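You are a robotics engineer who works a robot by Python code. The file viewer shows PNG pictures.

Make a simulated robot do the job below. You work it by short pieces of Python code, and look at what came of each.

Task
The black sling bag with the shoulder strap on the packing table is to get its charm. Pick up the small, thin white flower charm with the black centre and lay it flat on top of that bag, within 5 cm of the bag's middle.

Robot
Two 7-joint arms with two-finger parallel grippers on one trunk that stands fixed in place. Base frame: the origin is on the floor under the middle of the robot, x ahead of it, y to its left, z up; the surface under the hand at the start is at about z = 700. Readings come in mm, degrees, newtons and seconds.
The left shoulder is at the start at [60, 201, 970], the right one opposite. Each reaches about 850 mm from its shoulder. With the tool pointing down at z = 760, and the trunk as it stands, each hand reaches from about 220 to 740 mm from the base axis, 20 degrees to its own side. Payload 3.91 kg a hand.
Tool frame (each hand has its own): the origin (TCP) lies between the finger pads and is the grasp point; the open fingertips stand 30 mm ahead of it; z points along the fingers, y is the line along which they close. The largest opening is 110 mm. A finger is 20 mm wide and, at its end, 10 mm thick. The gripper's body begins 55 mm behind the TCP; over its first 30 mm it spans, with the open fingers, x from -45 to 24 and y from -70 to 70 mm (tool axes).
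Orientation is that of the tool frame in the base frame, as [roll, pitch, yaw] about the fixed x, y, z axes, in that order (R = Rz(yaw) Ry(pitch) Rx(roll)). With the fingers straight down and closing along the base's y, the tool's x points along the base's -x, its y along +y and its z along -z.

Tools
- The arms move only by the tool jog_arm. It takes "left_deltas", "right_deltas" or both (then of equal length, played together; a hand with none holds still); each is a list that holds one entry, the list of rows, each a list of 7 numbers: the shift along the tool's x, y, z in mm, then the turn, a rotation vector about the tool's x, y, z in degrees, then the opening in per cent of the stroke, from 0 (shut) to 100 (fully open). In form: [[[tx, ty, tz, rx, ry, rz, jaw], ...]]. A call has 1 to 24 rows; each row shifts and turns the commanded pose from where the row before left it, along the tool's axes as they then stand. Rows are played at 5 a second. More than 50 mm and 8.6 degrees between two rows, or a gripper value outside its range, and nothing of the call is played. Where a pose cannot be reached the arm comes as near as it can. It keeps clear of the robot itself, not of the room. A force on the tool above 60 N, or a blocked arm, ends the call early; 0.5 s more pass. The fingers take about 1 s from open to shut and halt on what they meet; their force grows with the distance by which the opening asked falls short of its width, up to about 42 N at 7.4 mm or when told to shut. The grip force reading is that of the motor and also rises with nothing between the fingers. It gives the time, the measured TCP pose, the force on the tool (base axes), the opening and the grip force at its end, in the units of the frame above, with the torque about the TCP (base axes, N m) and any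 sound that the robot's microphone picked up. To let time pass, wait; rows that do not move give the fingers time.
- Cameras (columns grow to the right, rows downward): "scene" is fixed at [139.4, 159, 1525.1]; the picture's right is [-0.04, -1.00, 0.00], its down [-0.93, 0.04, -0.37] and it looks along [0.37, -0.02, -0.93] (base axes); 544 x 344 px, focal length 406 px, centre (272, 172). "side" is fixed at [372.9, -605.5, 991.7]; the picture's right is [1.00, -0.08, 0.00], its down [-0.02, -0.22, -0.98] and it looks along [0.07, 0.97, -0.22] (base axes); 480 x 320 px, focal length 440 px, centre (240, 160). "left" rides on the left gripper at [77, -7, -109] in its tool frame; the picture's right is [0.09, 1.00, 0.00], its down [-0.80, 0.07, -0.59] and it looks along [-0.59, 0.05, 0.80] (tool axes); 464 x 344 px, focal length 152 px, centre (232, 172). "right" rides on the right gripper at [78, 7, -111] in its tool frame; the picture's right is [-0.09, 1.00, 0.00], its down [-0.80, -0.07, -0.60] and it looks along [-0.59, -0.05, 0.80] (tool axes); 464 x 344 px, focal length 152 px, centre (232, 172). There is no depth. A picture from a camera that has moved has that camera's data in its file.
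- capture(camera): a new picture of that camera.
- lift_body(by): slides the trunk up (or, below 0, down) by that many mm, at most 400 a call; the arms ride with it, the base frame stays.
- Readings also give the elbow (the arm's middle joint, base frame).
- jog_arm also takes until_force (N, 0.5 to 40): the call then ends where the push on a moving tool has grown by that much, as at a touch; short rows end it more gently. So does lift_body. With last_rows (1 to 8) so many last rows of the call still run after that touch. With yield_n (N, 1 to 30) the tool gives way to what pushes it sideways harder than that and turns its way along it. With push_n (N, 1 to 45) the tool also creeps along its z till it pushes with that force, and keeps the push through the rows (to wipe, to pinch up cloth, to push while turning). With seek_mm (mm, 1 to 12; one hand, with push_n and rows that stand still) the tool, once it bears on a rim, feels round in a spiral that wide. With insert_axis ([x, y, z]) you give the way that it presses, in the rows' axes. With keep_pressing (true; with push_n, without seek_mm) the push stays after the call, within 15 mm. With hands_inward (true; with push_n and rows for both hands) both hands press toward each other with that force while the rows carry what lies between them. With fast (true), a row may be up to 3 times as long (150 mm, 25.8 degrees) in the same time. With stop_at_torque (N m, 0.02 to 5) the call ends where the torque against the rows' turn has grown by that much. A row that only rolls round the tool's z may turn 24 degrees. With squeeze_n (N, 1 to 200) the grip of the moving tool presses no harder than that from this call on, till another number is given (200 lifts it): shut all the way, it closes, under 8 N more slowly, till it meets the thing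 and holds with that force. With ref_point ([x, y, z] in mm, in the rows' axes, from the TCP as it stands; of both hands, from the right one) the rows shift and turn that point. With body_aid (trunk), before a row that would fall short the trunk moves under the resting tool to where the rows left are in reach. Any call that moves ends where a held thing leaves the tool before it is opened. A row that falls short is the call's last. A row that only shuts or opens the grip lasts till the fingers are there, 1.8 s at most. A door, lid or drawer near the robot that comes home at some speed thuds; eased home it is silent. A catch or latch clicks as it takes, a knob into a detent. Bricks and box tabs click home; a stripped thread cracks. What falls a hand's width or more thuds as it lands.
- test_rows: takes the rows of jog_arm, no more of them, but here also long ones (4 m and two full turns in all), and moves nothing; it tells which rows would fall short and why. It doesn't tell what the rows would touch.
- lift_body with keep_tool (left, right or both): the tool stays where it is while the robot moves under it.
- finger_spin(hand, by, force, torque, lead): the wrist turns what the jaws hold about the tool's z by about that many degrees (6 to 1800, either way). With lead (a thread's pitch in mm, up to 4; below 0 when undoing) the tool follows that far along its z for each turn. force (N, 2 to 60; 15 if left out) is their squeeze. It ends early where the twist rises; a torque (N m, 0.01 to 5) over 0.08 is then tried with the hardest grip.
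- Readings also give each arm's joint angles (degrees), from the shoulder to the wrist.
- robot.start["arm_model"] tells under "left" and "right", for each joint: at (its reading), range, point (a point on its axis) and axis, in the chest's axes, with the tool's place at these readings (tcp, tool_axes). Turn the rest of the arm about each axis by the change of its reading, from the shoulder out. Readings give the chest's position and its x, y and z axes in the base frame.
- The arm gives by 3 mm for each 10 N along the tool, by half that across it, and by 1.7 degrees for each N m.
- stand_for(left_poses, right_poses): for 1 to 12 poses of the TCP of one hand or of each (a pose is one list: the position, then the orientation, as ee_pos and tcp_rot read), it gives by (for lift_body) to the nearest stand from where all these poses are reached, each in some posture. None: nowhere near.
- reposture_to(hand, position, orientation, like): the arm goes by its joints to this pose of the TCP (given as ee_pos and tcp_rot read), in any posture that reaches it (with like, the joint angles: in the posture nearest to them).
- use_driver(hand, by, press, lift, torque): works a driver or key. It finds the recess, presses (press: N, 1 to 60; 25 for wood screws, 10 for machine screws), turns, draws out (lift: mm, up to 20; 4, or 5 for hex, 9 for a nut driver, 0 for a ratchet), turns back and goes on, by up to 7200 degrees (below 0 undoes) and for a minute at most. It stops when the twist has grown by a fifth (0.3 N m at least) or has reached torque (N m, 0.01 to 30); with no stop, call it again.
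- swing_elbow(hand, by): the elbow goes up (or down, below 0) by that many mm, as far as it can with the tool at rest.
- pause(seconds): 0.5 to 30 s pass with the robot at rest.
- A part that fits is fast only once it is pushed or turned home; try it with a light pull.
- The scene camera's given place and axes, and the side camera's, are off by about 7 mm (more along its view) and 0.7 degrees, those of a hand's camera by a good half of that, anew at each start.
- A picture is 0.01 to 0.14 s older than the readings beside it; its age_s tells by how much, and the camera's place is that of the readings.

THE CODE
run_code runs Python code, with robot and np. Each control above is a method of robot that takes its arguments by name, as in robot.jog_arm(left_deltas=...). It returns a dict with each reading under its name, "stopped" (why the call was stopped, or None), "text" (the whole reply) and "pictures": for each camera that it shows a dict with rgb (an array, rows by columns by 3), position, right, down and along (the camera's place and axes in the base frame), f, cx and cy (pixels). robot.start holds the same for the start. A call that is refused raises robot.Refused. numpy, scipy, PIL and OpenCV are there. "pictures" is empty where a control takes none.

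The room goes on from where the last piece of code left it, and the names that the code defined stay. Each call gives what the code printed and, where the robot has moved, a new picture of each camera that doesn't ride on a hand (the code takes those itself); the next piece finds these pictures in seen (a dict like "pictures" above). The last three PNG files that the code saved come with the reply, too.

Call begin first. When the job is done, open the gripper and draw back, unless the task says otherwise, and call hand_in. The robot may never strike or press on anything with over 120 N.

Request:
begin()

```text
The code runs in /workdir/runs/start0.
time_s: 0.0
left_ee_pos: [436.7, 380.8, 967.4]
left_tcp_rot: [179.8, 0.1, -180.0]
left_force: [0.3, 0.5, 0.2]
left_moment: [-0.01, 0.0, -0.02]
left_gripper_width: 109.9
left_finger_force: 0.0
left_joint angles: [11.3, 14.5, -4.0, 89.4, -19.4, 71.6, -9.7]
left_elbow: [144.5, 331.4, 1270.0]
right_ee_pos: [508.0, -123.1, 885.7]
right_tcp_rot: [-180.0, -0.1, 179.9]
right_force: [-0.3, 0.4, -0.3]
right_moment: [-0.01, 0.0, 0.0]
right_gripper_width: 109.8
right_finger_force: 0.0
right_joint angles: [-20.0, 37.8, -8.4, 87.7, -16.6, 60.5, 22.0]
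right_elbow: [254.2, -227.7, 1246.0]
trunk travel left (down, up): [-414.0, 176.0]
chest position: [2.6, 0.7, 969.2]
chest axes: [[1.0, 0.0004, -0.0019], [-0.0004, 1.0, -0.0006], [0.0019, 0.0006, 1.0]]
at 0 s; pictures: scene, side
```

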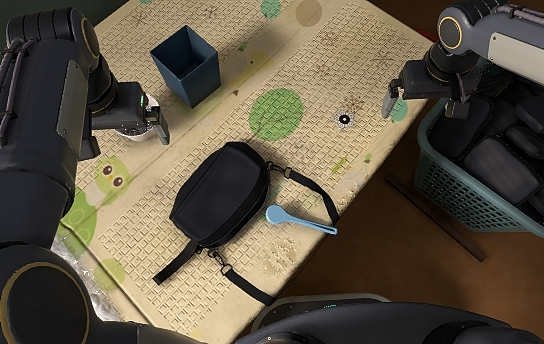

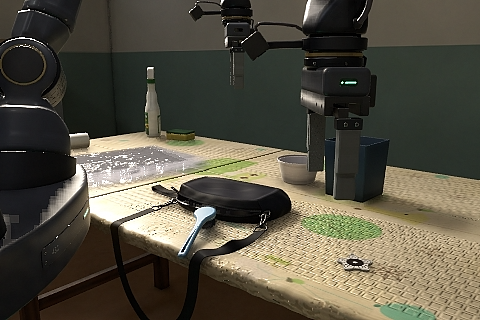

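```python
from PIL import Image
import json
print({k:v for k,v in robot.start.items() if k not in('pictures','text')})
def save(p,name,s=3,box=None):
    im=Image.fromarray(p['rgb'].astype('uint8'))
    if box: im=im.crop(box)
    im=im.resize((int(im.width*s),int(im.height*s)),Image.LANCZOS); im.save(name)
P={}
for c in ['scene','side','left','right']:
    r=robot.capture(camera=c); P[c]=r['pictures'][c]
    print(c,{k:v for k,v in P[c].items() if k!='rgb'})
save(P['scene'],'scene.png',3); save(P['side'],'side.png',3); save(P['right'],'right.png',3)
```

```text
{'stopped': None, 'time_s': 0.0, 'left_ee_pos': [436.7, 380.8, 967.4], 'left_tcp_rot': [179.8, 0.1, -180.0], 'left_force': [0.3, 0.5, 0.2], 'left_moment': [-0.01, 0.0, -0.02], 'left_gripper_width': 109.9, 'left_finger_force': 0.0, 'left_joint angles': [11.3, 14.5, -4.0, 89.4, -19.4, 71.6, -9.7], 'left_elbow': [144.5, 331.4, 1270.0], 'right_ee_pos': [508.0, -123.1, 885.7], 'right_tcp_rot': [-180.0, -0.1, 179.9], 'right_force': [-0.3, 0.4, -0.3], 'right_moment': [-0.01, 0.0, 0.0], 'right_gripper_width': 109.8, 'right_finger_force': 0.0, 'right_joint angles': [-20.0, 37.8, -8.4, 87.7, -16.6, 60.5, 22.0], 'right_elbow': [254.2, -227.7, 1246.0], 'trunk travel left (down, up)': [-414.0, 176.0], 'chest position': [2.6, 0.7, 969.2], 'chest axes': [[1.0, 0.0004, -0.0019], [-0.0004, 1.0, -0.0006], [0.0019, 0.0006, 1.0]], 'arm_model': {'left': {'at': [11.28, 14.48, -4.02, 89.37, -19.43, 71.58, -9.72], 'range': [[-129.0, 129.0], [-84.0, 118.0], [-147.0, 147.0], [2.0, 152.0], [-164.0, 164.0], [-115.0, 115.0], [-172.0, 172.0]], 'point': [[58.4, 145.7, -150.8], [58.1, 200.8, 0.5], [82.8, 239.1, 91.1], [140.4, 328.4, 302.5], [233.9, 344.4, 271.4], [432.7, 378.6, 205.5], [433.0, 378.8, 135.5]], 'axis': [[-0.0018, 0.3423, 0.9396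], [-0.195, 0.9214, -0.3361], [-0.2435, -0.3774, -0.8935], [-0.2611, 0.9127, -0.3144], [-0.9368, -0.1609, 0.3109], [-0.1687, 0.9857, 0.0018], [-0.005, -0.0027, 1.0]], 'slides': [False, False, False, False, False, False, False], 'tcp': [433.7, 379.1, 0.5], 'tool_axes': [[-1.0, 0.0001, -0.005], [0.0001, 1.0, 0.0027], [0.005, 0.0027, -1.0]]}, 'right': {'at': [-19.98, 37.77, -8.39, 87.7, -16.57, 60.51, 22.01], 'range': [[-129.0, 129.0], [-84.0, 118.0], [-147.0, 147.0], [2.0, 152.0], [-164.0, 164.0], [-115.0, 115.0], [-172.0, 172.0]], 'point': [[58.4, -146.7, -150.9], [58.1, -202.0, 0.2], [116.3, -209.6, 82.9], [252.1, -227.3, 275.8], [332.8, -194.7, 226.9], [504.3, -125.3, 123.0], [504.5, -125.3, 53.0]], 'axis': [[0.0018, 0.3435, -0.9392], [-0.3423, 0.8826, 0.3221], [0.574, -0.075, 0.8154], [-0.2301, 0.9409, 0.2485], [0.8083, 0.327, -0.4897], [-0.3751, 0.927, -0.0003], [0.0028, 0.0009, -1.0]], 'slides': [False, False, False, False, False, False, False], 'tcp': [504.9, -125.1, -82.0], 'tool_axes': [[-1.0, -0.0004, -0.0028], [-0.0004, 1.0, 0.0009], [0.0028, 0.0009, -1.0]]}}}
scene {'position': array([ 139.4,  159. , 1525.1]), 'right': array([-0.0446, -0.999 ,  0.    ]), 'down': array([-0.9271,  0.0414, -0.3725]), 'along': array([ 0.3721, -0.0166, -0.928 ]), 'f': 406.0, 'cx': 272.0, 'cy': 172.0, 'age_s': 0.087}
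side {'position': array([ 372.9, -605.5,  991.7]), 'right': array([ 0.997 , -0.0769,  0.    ]), 'down': array([-0.017 , -0.2211, -0.9751]), 'along': array([ 0.075 ,  0.9722, -0.2217]), 'f': 439.6, 'cx': 240.0, 'cy': 160.0, 'age_s': 0.112}
left {'position': array([ 360.8,  373.4, 1077.7]), 'right': array([-0.0865,  0.9963,  0.0015]), 'down': array([0.8001, 0.0685, 0.596 ]), 'along': array([ 0.5937,  0.0527, -0.8031]), 'f': 151.6, 'cx': 232.0, 'cy': 172.0, 'age_s': 0.043}
right {'position': array([ 430.9, -117.4,  995.6]), 'right': array([8.560e-02, 9.963e-01, 2.000e-04]), 'down': array([ 0.8015, -0.0689,  0.5941]), 'along': array([ 0.5919, -0.0506, -0.8044]), 'f': 151.6, 'cx': 232.0, 'cy': 172.0, 'age_s': 0.038}
at 0 s; pictures: scene.png, side.png, right.png
```

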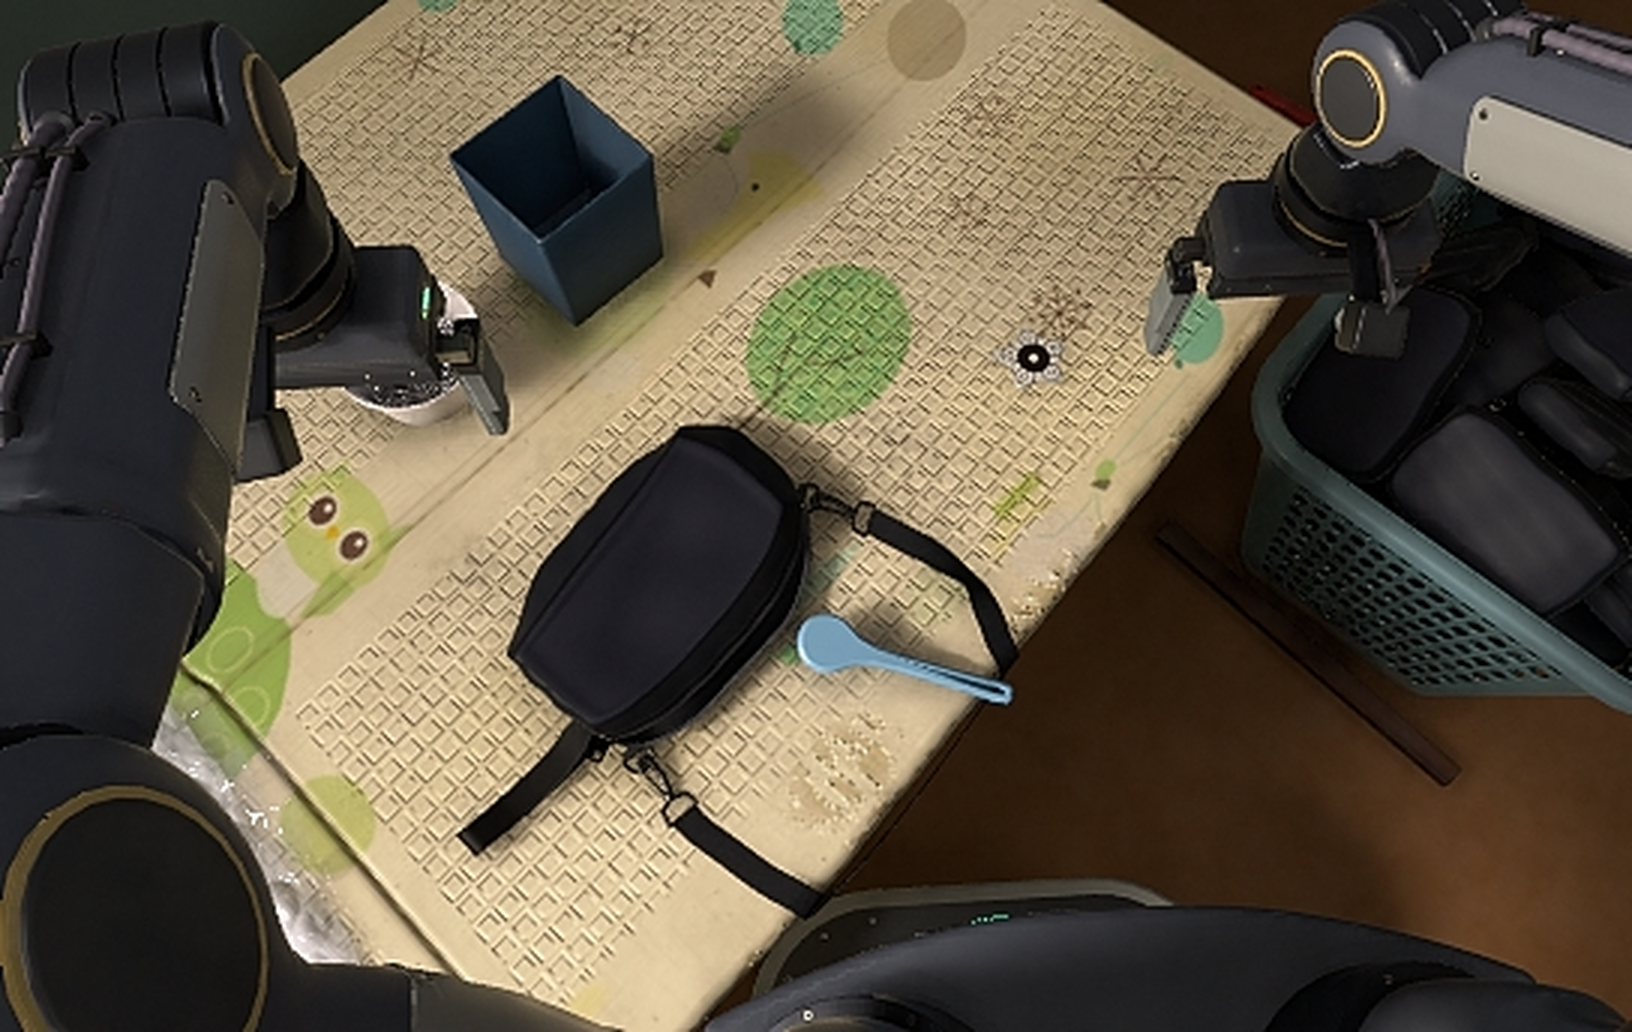

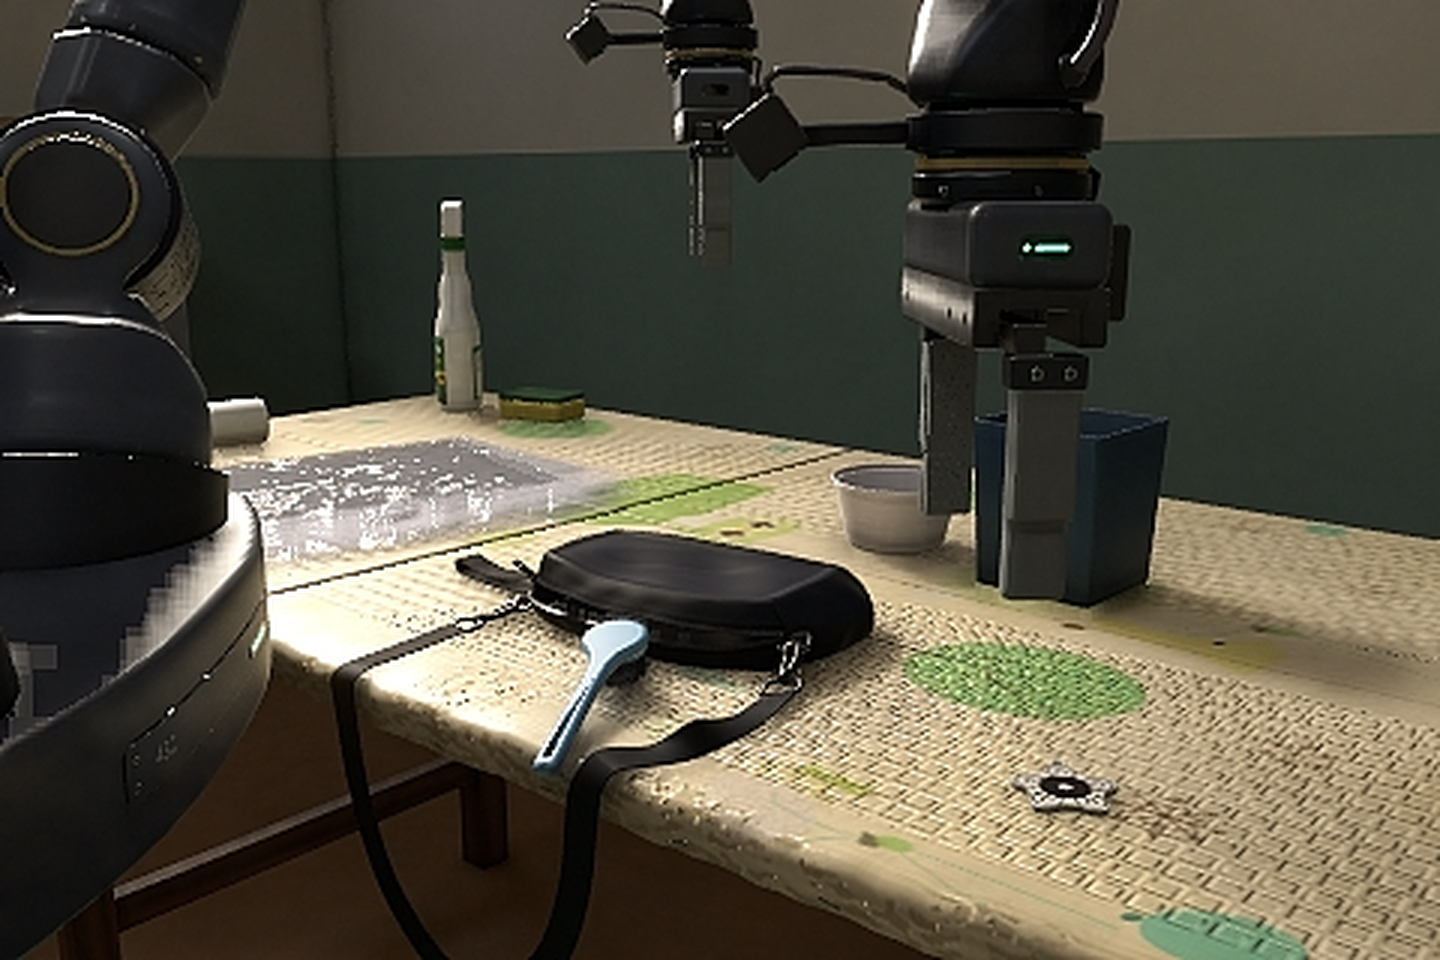

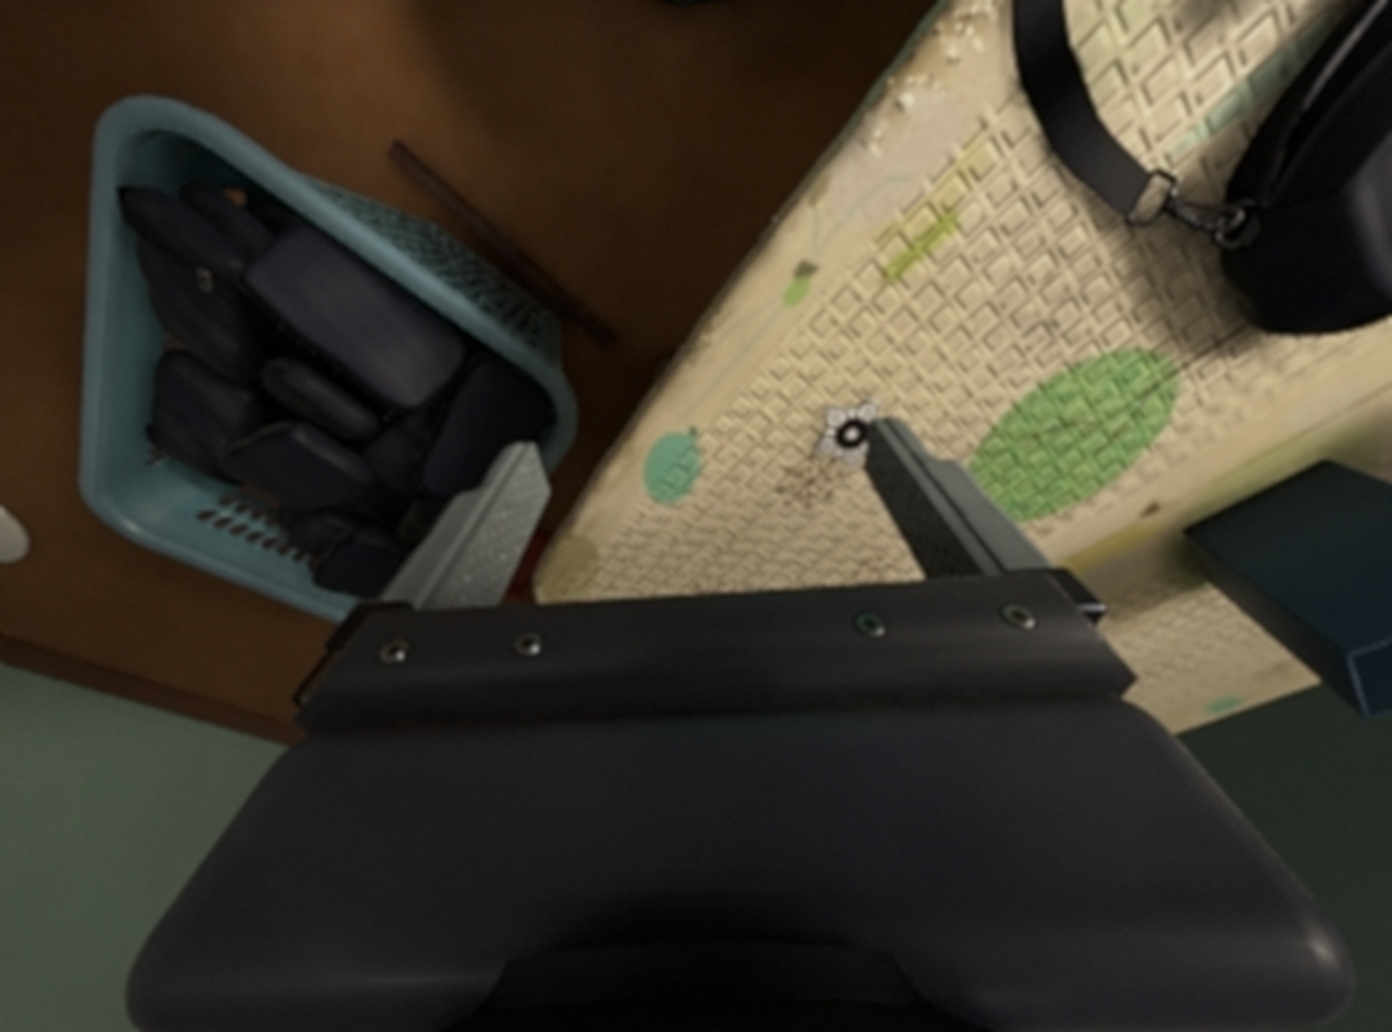

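```python
from scipy.spatial.transform import Rotation as Rot
def ray(p,u,v):
    d=np.array(p['along'])+np.array(p['right'])*(u-p['cx'])/p['f']+np.array(p['down'])*(v-p['cy'])/p['f']
    return np.array(p['position']),d/np.linalg.norm(d)
def tri(obs):
    A=np.zeros((3,3));b=np.zeros(3)
    rs=[ray(*o) for o in obs]
    for o,d in rs:
        M=np.eye(3)-np.outer(d,d);A+=M;b+=M@o
    x=np.linalg.solve(A,b)
    return x,[np.linalg.norm((np.eye(3)-np.outer(d,d))@(x-o)) for o,d in rs]
def onz(p,u,v,z):
    o,d=ray(p,u,v); return o+d*(z-o[2])/d[2]
def proj(p,x):
    d=np.array(x)-p['position']; z=d@p['along']
    return np.array([p['cx']+p['f']*(d@p['right'])/z, p['cy']+p['f']*(d@p['down'])/z])
np.set_printoptions(precision=1,suppress=True)
print(tri([(P['scene'],344.3,119),(P['side'],355,262.3),(P['right'],283.3,144.7)]))
print(tri([(P['scene'],344.3,119),(P['side'],355,262.3)]))
print(tri([(P['side'],355,262.3),(P['right'],283.3,144.7)]))
for z in (700,710): print(onz(P['scene'],344.3,119,z),onz(P['side'],355,262.3,z),onz(P['right'],283.3,144.7,z))
save(P['scene'],'a.png',16,(324,100,366,140)); save(P['side'],'b.png',16,(330,246,380,280)); save(P['left'],'left.png',3)
```

```text
(array([586.9, -24.7, 704.6]), [np.float64(5.085000209764018), np.float64(1.9646025799162232), np.float64(4.649693957189919)])
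(array([588.7, -26.9, 704.8]), [np.float64(2.8954461543991634), np.float64(2.895446154398954)])
(array([587.2, -20.3, 699.7]), [np.float64(1.4064556909794936), np.float64(1.4064556909795283)])
[594.6 -28.6 700. ] [588.7 -19.9 700. ] [585.5 -20.4 700. ]
[589.1 -26.3 710. ] [581.3 -40.  710. ] [580.2 -23.7 710. ]
at 0 s; pictures: a.png, b.png, left.png
```

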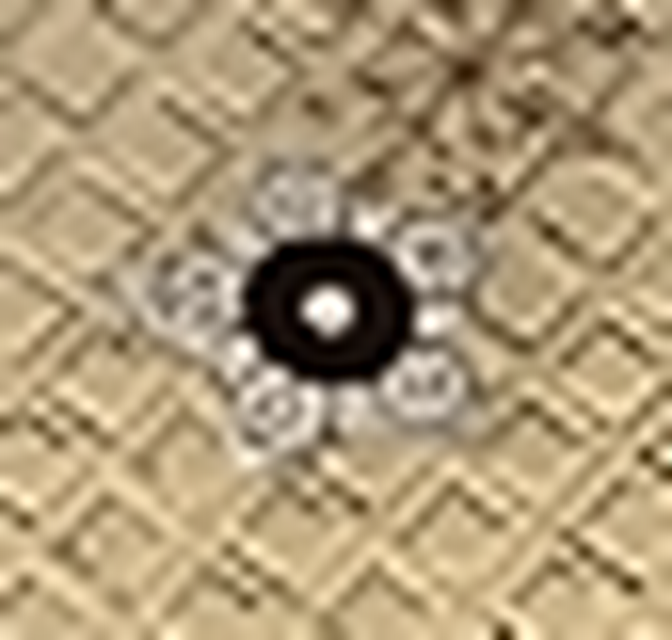

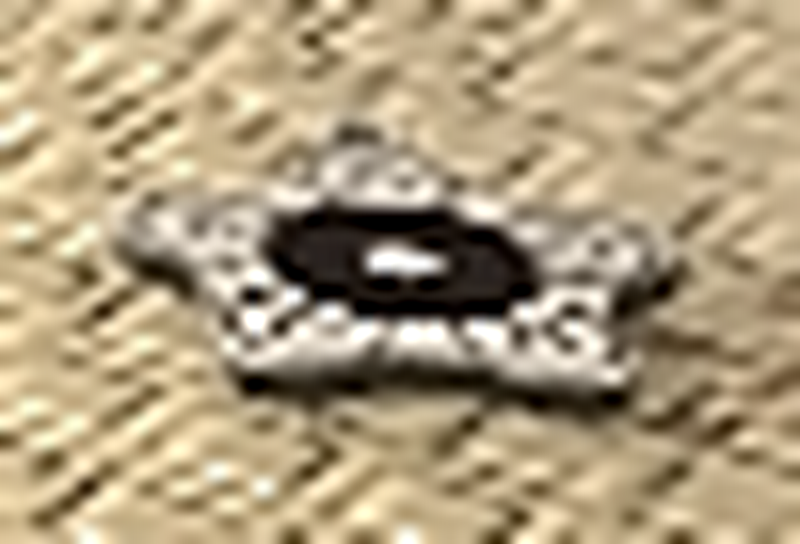

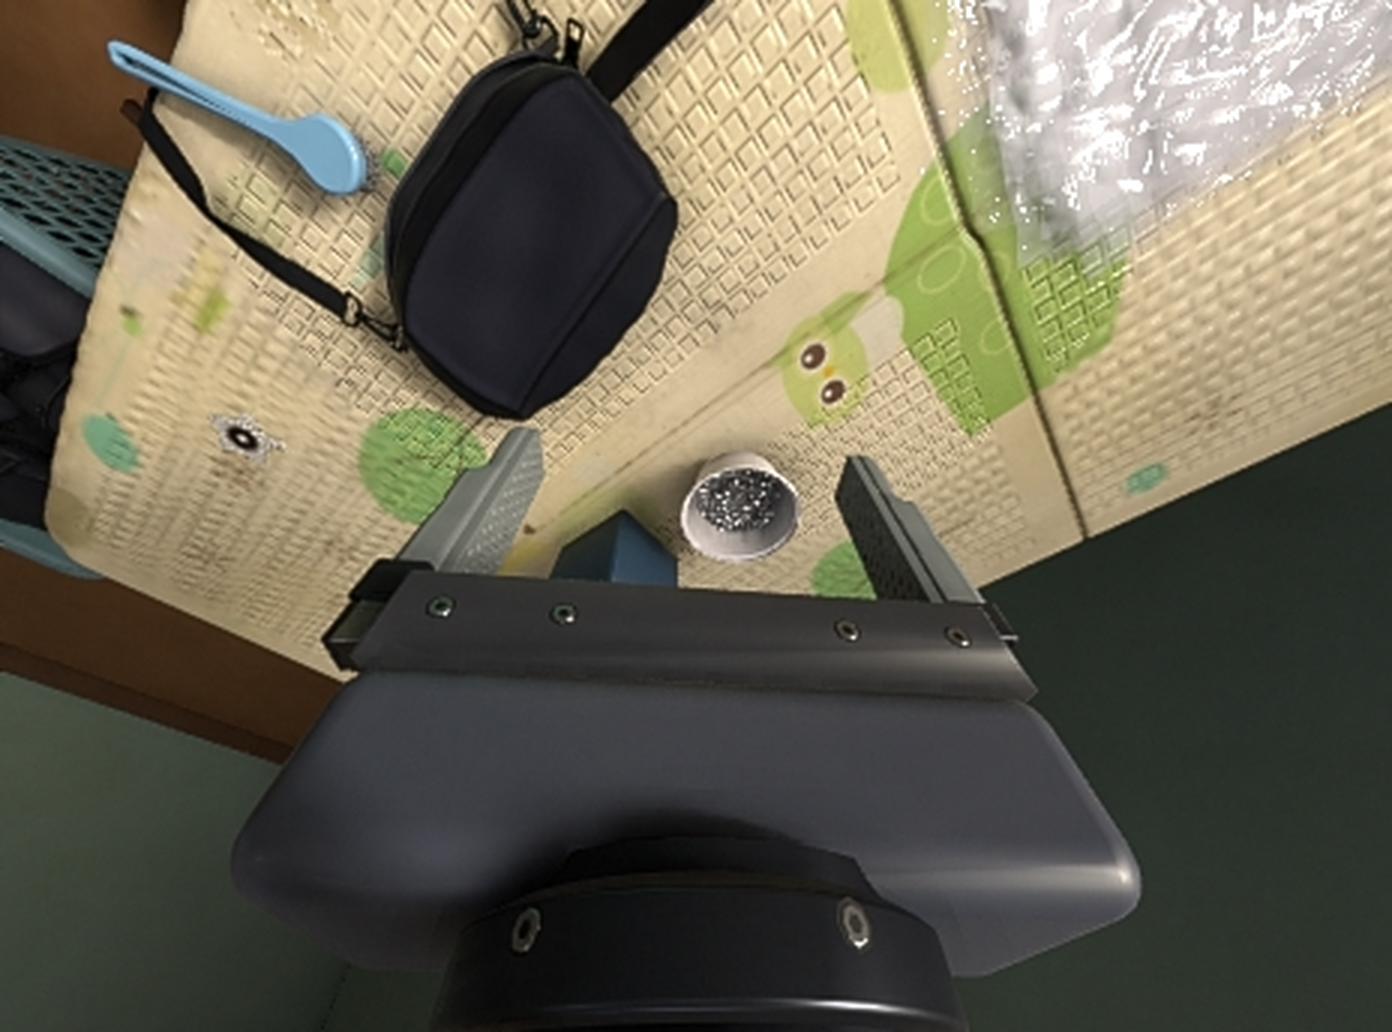

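```python
S={'r':robot.start}
def Rm(rpy): return Rot.from_euler('xyz',rpy,degrees=True)
def pose(h):
    r=S['r']; return np.array(r[h+'_ee_pos'],float),Rm(r[h+'_tcp_rot'])
def down(yaw): # yaw=0: start orientation
    return Rot.from_euler('z',yaw,degrees=True)*Rm([180,0,180])
def rows_to(h,pos,R=None,jaw=100,step=30,astep=6,hold=0):
    p0,R0=pose(h); pos=np.array(pos,float)
    if R is None: R=R0
    rv=(R0.inv()*R).as_rotvec()
    n=int(max(1,np.ceil(np.linalg.norm(pos-p0)/step),np.ceil(np.degrees(np.linalg.norm(rv))/astep)))
    rows=[];Rc=R0
    for i in range(n):
        t=Rc.inv().apply((pos-p0)/n)
        rows.append([*map(float,t),*map(float,np.degrees(rv/n)),float(jaw)])
        Rc=Rc*Rot.from_rotvec(rv/n)
    rows+=[[0,0,0,0,0,0,float(jaw)]]*hold
    return rows
def rep(r,h):
    print(h,'t',r.get('time_s'),'pos',r[h+'_ee_pos'],'rot',r[h+'_tcp_rot'],'F',r[h+'_force'],'M',r[h+'_moment'],'w',r[h+'_gripper_width'],'ff',r[h+'_finger_force'],'stopped',r['stopped'])
def go(h,pos,R=None,jaw=100,step=30,astep=6,hold=0,**kw):
    rows=rows_to(h,pos,R,jaw,step,astep,hold)
    r=robot.jog_arm(**{h+'_deltas':[rows]},**kw); S['r']=r; rep(r,h); return r
def cap(c):
    return robot.capture(camera=c)['pictures'][c]
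rows=rows_to('right',[587,-22,800],down(0))
print(robot.test_rows(right_deltas=[rows])['text'])
r=go('right',[587,-22,800],down(0),hold=2)
print(r['text'])
R1=cap('right'); save(R1,'right.png',3)
```

```text
every row is in reach
right t 2.5 pos [588.3, -23.7, 801.6] rot [-179.9, -0.1, 180.0] F [-0.5, 0.5, -0.3] M [0.02, 0.01, -0.05] w 109.8 ff 0.0 stopped None
time_s: 2.5
left_ee_pos: [436.6, 380.7, 967.5]
left_tcp_rot: [179.9, 0.0, -180.0]
left_force: [-0.3, -1.2, 0.5]
left_mean force: [-0.37, 0.07, 0.0]
left_moment: [0.05, 0.05, 0.02]
left_gripper_width: 109.9
left_finger_force: 0.1
left_joint angles: [11.3, 14.4, -4.0, 89.4, -19.4, 71.7, -9.7]
left_elbow: [141.7, 327.1, 1270.6]
right_ee_pos: [588.3, -23.7, 801.6]
right_tcp_rot: [-179.9, -0.1, 180.0]
right_force: [-0.5, 0.5, -0.3]
right_mean force: [0.15, 0.15, -0.16]
right_moment: [0.02, 0.01, -0.05]
right_gripper_width: 109.8
right_finger_force: 0.0
right_joint angles: [-22.3, 62.9, -6.8, 62.4, -14.7, 62.2, 26.5]
right_elbow: [340.2, -147.8, 1152.2]
right joints allow a turn about the tool's z of: [170.0, -220.0]
trunk travel left (down, up): [-414.0, 176.0]
chest position: [2.8, 1.0, 969.2]
chest axes: [[1.0, 0.0, -0.0022], [0.0, 1.0, -0.0009], [0.0022, 0.0009, 1.0]]
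at 2 s; pictures: scene, side, right.png
```

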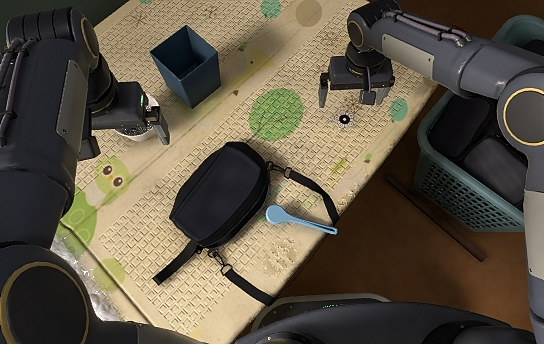

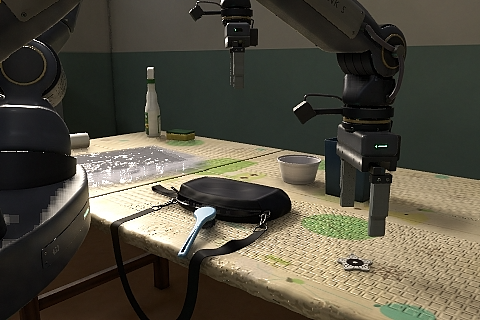

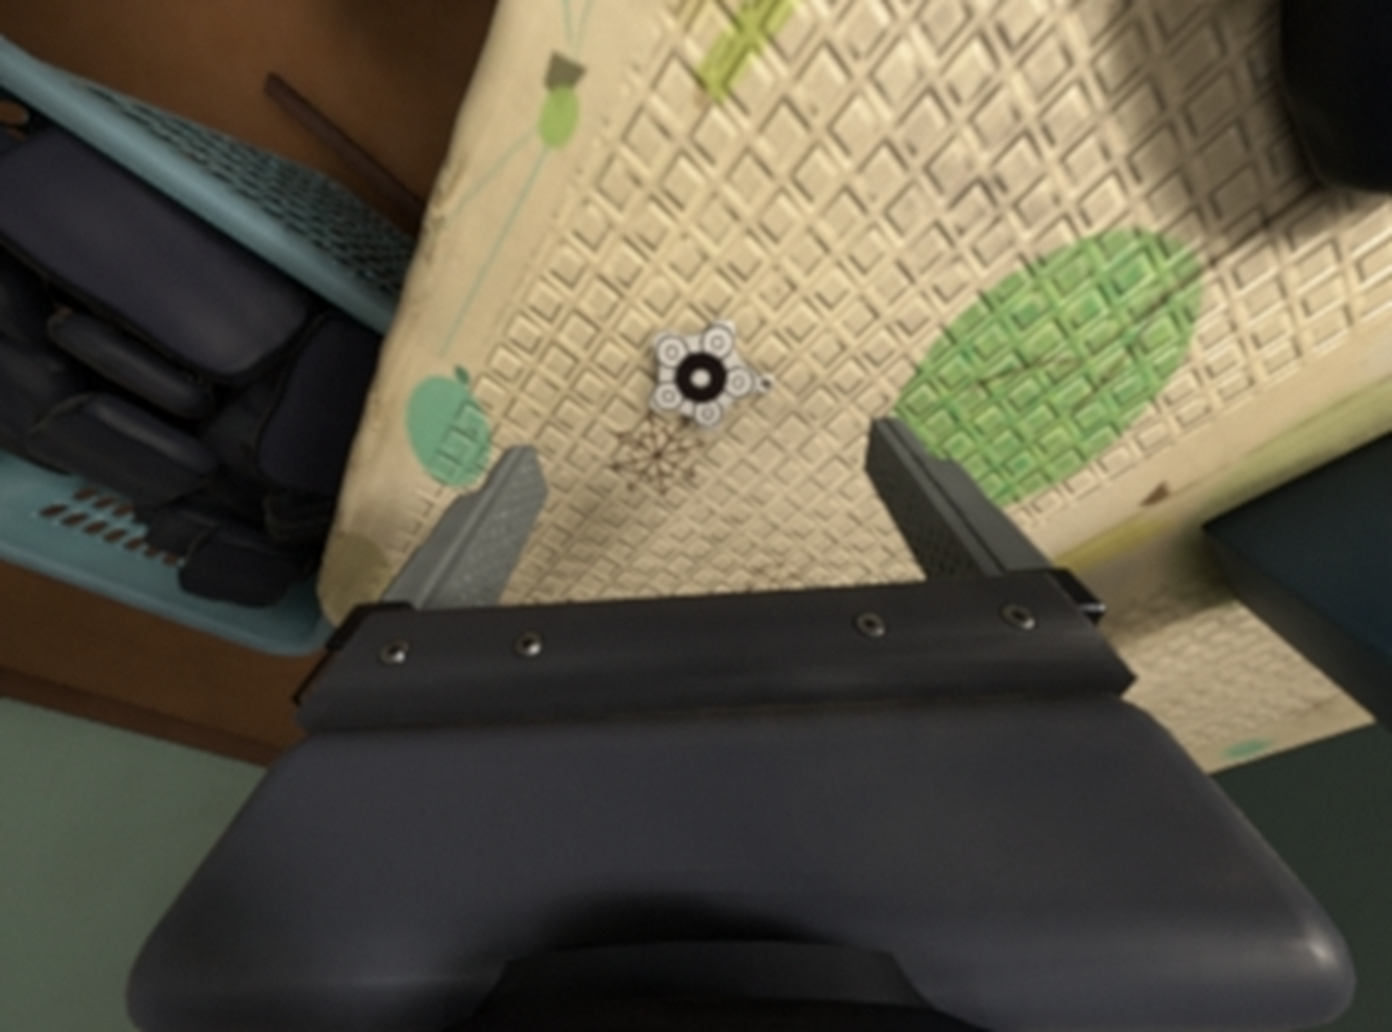

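```python
import cv2
def ortho(p,c,z,half=50,s=8,name=None,grid=10):
    # image: up = +x, left = +y
    n=int(2*half*s); a=(np.arange(n)+.5)/s-half
    X=c[0]-a[:,None]+0*a[None,:]; Y=c[1]-a[None,:]+0*a[:,None]
    D=np.stack([X,Y,np.full_like(X,z)],-1)-np.array(p['position'])
    Z=D@np.array(p['along']); U=p['cx']+p['f']*(D@np.array(p['right']))/Z-.5; V=p['cy']+p['f']*(D@np.array(p['down']))/Z-.5
    im=cv2.remap(p['rgb'].astype('uint8'),U.astype('f4'),V.astype('f4'),cv2.INTER_CUBIC)
    if grid:
        for g in np.arange(np.ceil((c[0]-half)/grid)*grid,c[0]+half,grid):
            y=int((c[0]+half-g)*s); cv2.line(im,(0,y),(12,y),(255,0,0),1); cv2.putText(im,str(int(g)),(14,y+4),0,.4,(255,0,0),1)
        for g in np.arange(np.ceil((c[1]-half)/grid)*grid,c[1]+half,grid):
            x=int((c[1]+half-g)*s); cv2.line(im,(x,0),(x,12),(255,0,0),1); cv2.putText(im,str(int(g)),(x-10,26),0,.4,(255,0,0),1)
    if name: Image.fromarray(im).save(name)
    return im
print(tri([(R1,701/3,378/3),(P['right'],283.3,144.7)]))
r=go('right',[587,-22,762],down(0),jaw=80,hold=3)
R2=cap('right'); save(R2,'right.png',3)
ortho(R1,(587,-22),703,name='a.png');ortho(R2,(587,-22),703,name='b.png');
```

```text
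(array([583.4, -21.5, 703.4]), [np.float64(0.22539976925337016), np.float64(0.2253997692533874)])
right t 3.5 pos [585.0, -22.5, 761.9] rot [179.7, 0.2, -180.0] F [0.0, -0.2, 0.6] M [-0.01, -0.03, -0.01] w 87.9 ff 0.0 stopped None
at 4 s; pictures: scene, side, right.png, a.png, b.png
```

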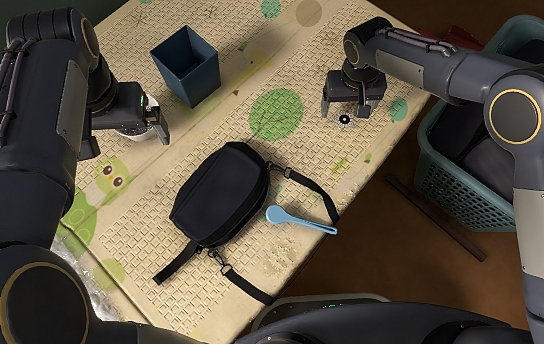

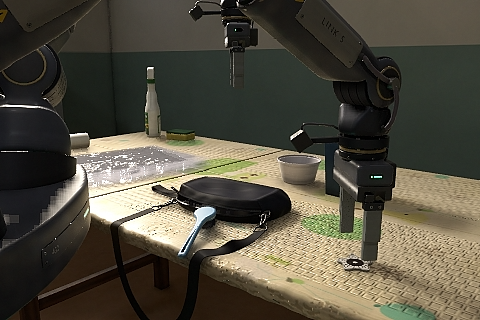

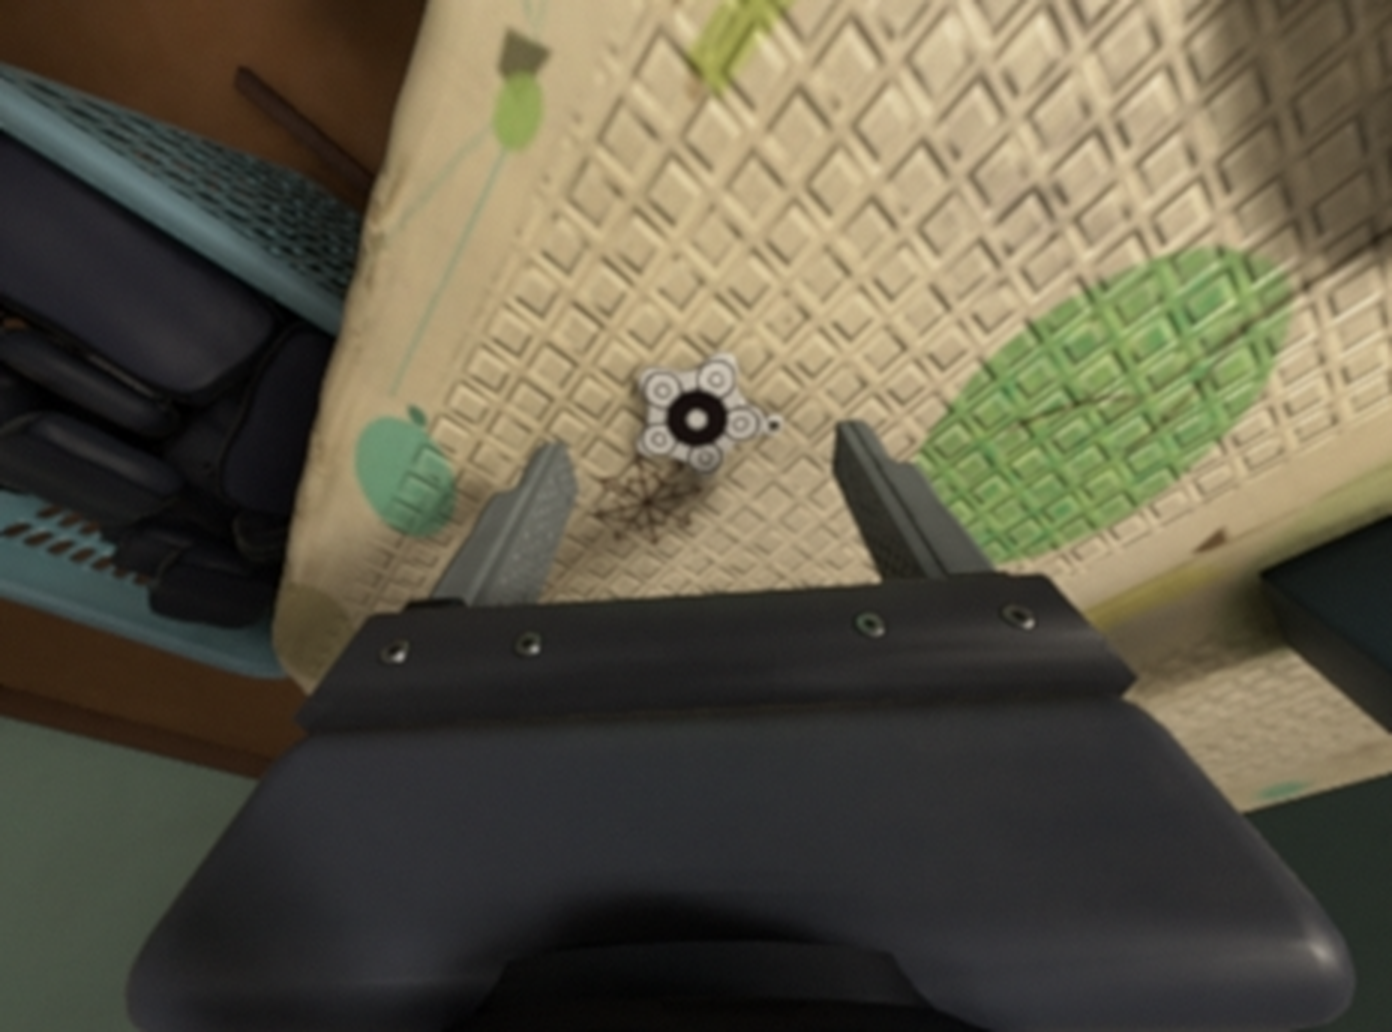

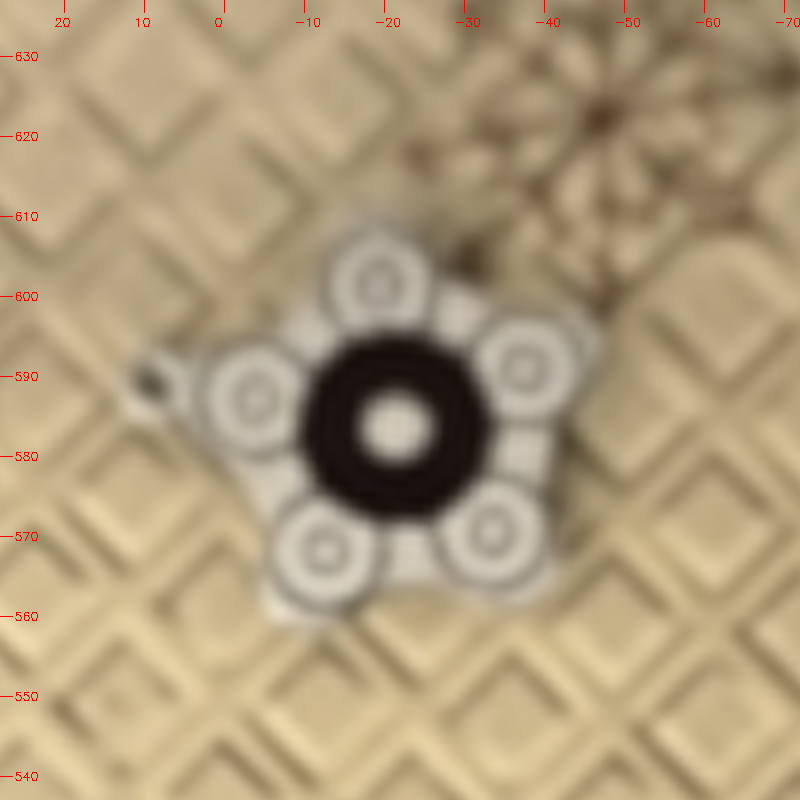

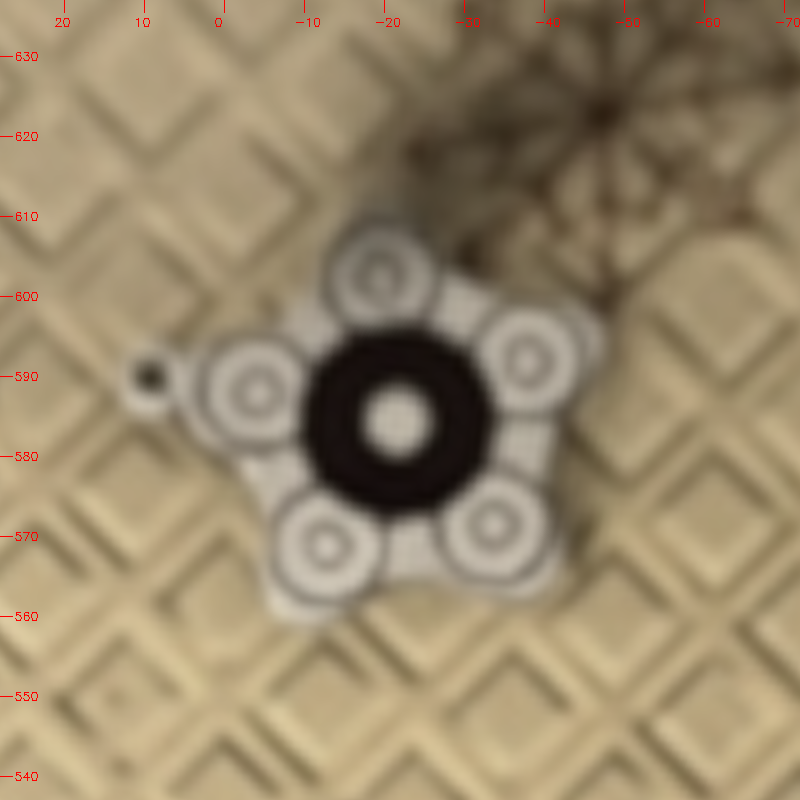

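```python
rows=rows_to('right',[582,-20.4,748],down(61.5),jaw=70)
print(robot.test_rows(right_deltas=[rows])['text'])
r=go('right',[582,-20.4,756],down(61.5),jaw=70,hold=3)
print(r['right_joint angles'])
R3=cap('right'); save(R3,'right.png',3)
ortho(R3,(587,-22),703,name='a.png');
save(cap('side'),'b.png',8,(300,200,420,290))
```

```text
every row is in reach
right t 6.4 pos [582.9, -20.4, 754.5] rot [-180.0, -0.3, -118.3] F [0.5, -0.3, -0.4] M [0.03, -0.03, 0.02] w 77.1 ff 0.1 stopped None
[-15.4, 66.8, 4.9, 64.1, -28.1, 58.9, -27.4]
at 6 s; pictures: scene, side, right.png, a.png, b.png
```

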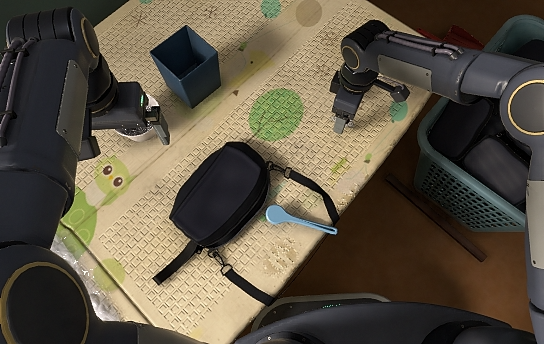

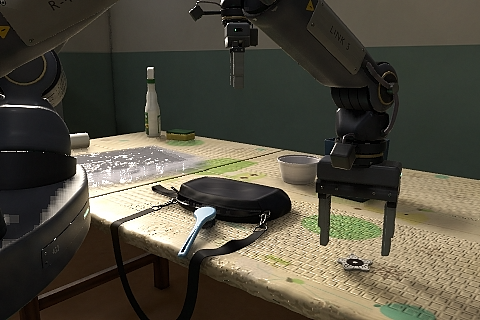

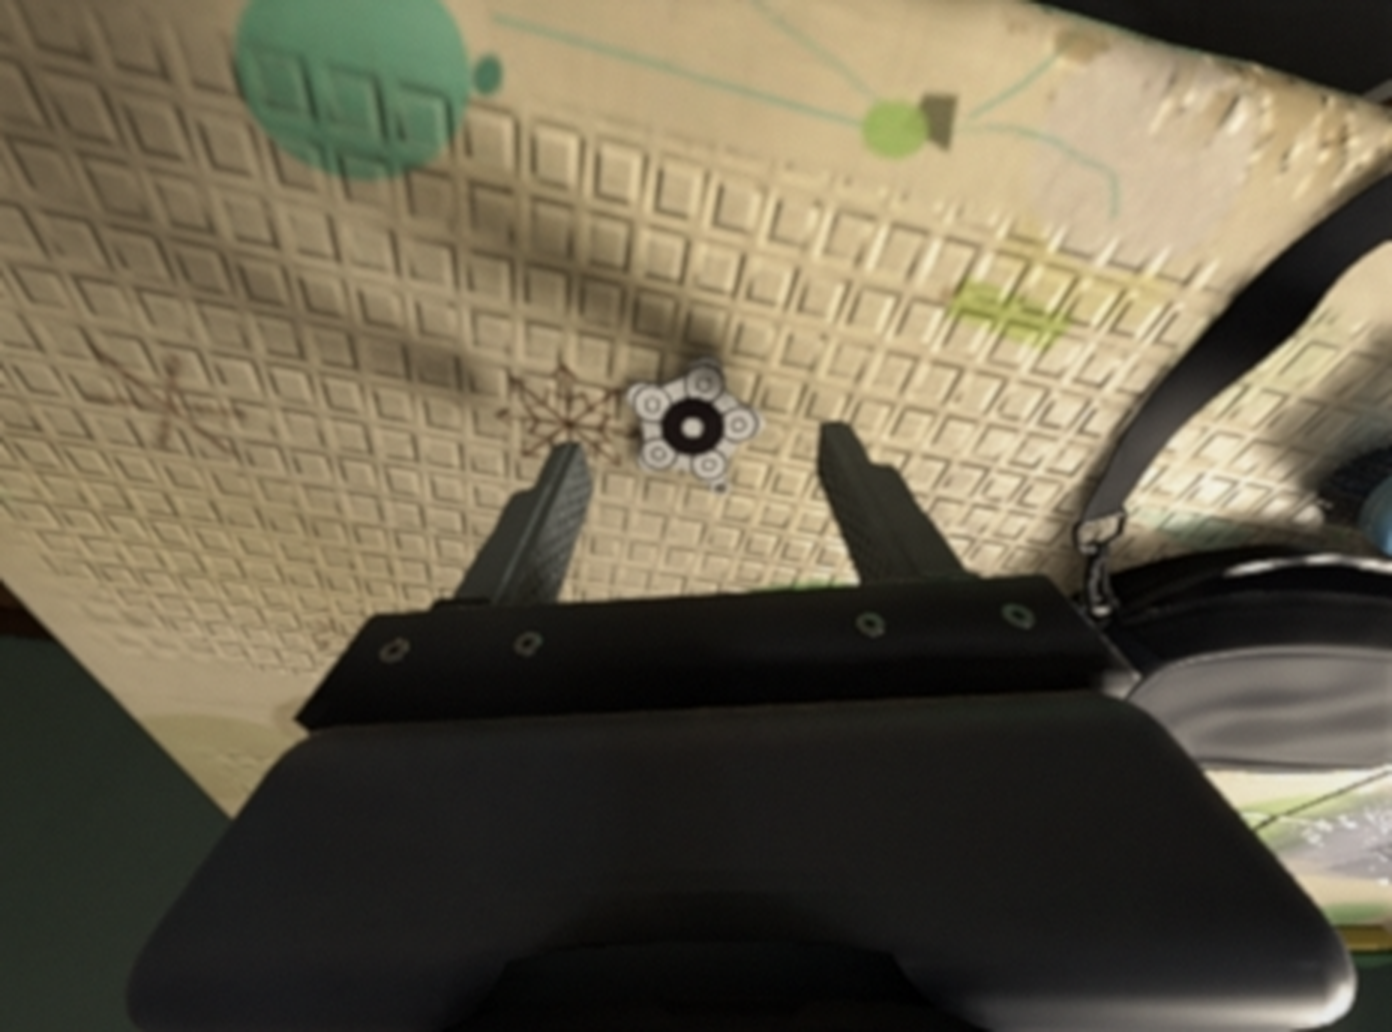

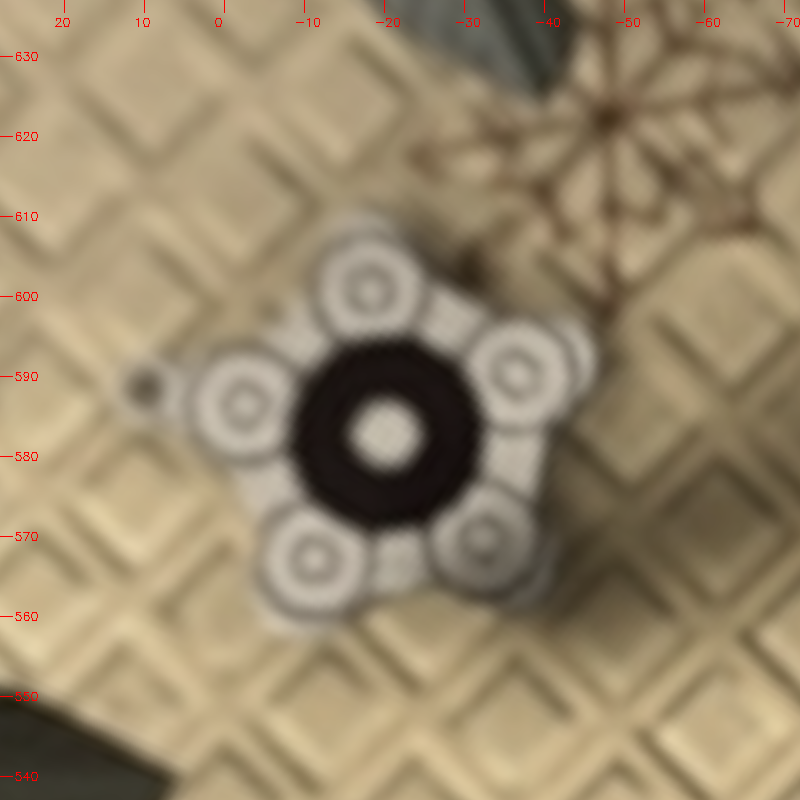

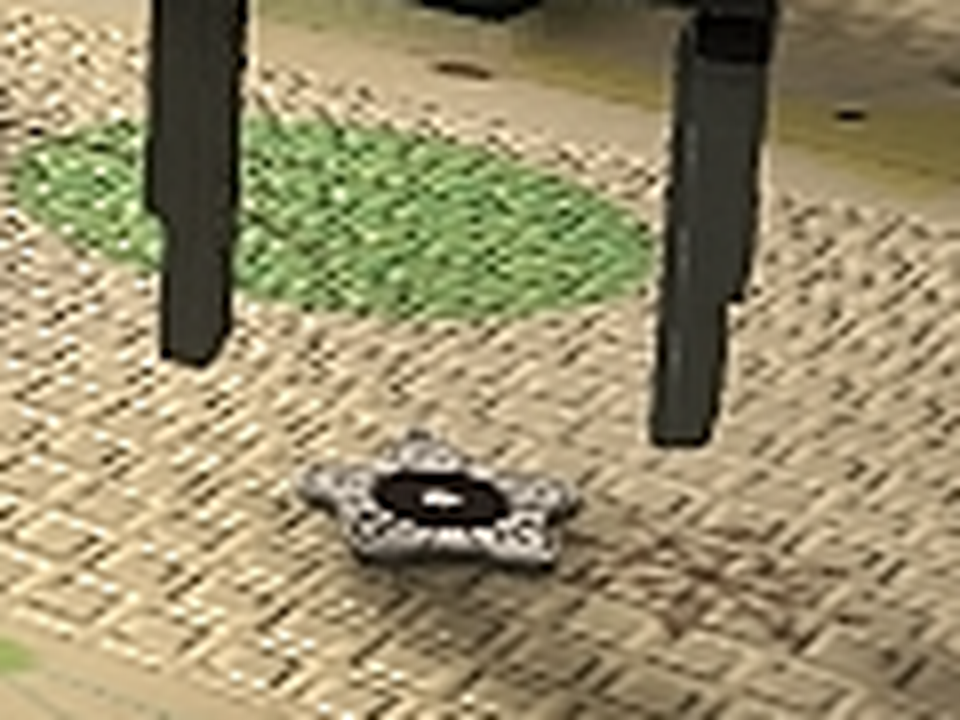

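```python
r=go('right',[581.3,-19.7,740],down(61.5),jaw=66,hold=3)
r=robot.jog_arm(right_deltas=[[[0,0,1.0,0,0,0,66]]*16],until_force=2.5); S['r']=r; rep(r,'right')
r=robot.pause(seconds=0.6); S['r']=r; rep(r,'right'); print(r.get('right_mean force'))
R4=cap('right'); save(R4,'right.png',8,(172,100,292,200))
ortho(R4,(583,-21),703,half=60,s=7,name='a.png');
save(cap('side'),'b.png',8,(300,200,420,290))
```

```text
right t 7.5 pos [580.4, -20.2, 741.5] rot [-179.7, -0.1, -118.3] F [0.0, 0.0, -0.4] M [-0.02, 0.02, 0.01] w 73.0 ff 0.0 stopped None
right t 10.5 pos [579.5, -19.7, 731.7] rot [-179.7, -0.1, -118.3] F [0.6, -0.8, -0.5] M [0.0, -0.01, 0.0] w 73.0 ff 0.0 stopped stopped in row 12 (right hand): the force on the tool changed by as much as was asked; the commanded pose now lies on the row's line, as far along as the tool got
right t 11.1 pos [580.6, -17.8, 731.1] rot [-179.7, -0.1, -118.3] F [-0.1, 0.1, 0.4] M [0.0, 0.0, 0.0] w 73.0 ff 0.1 stopped None
[0.13, 0.11, 0.14]
at 11 s; pictures: scene, side, right.png, a.png, b.png
```

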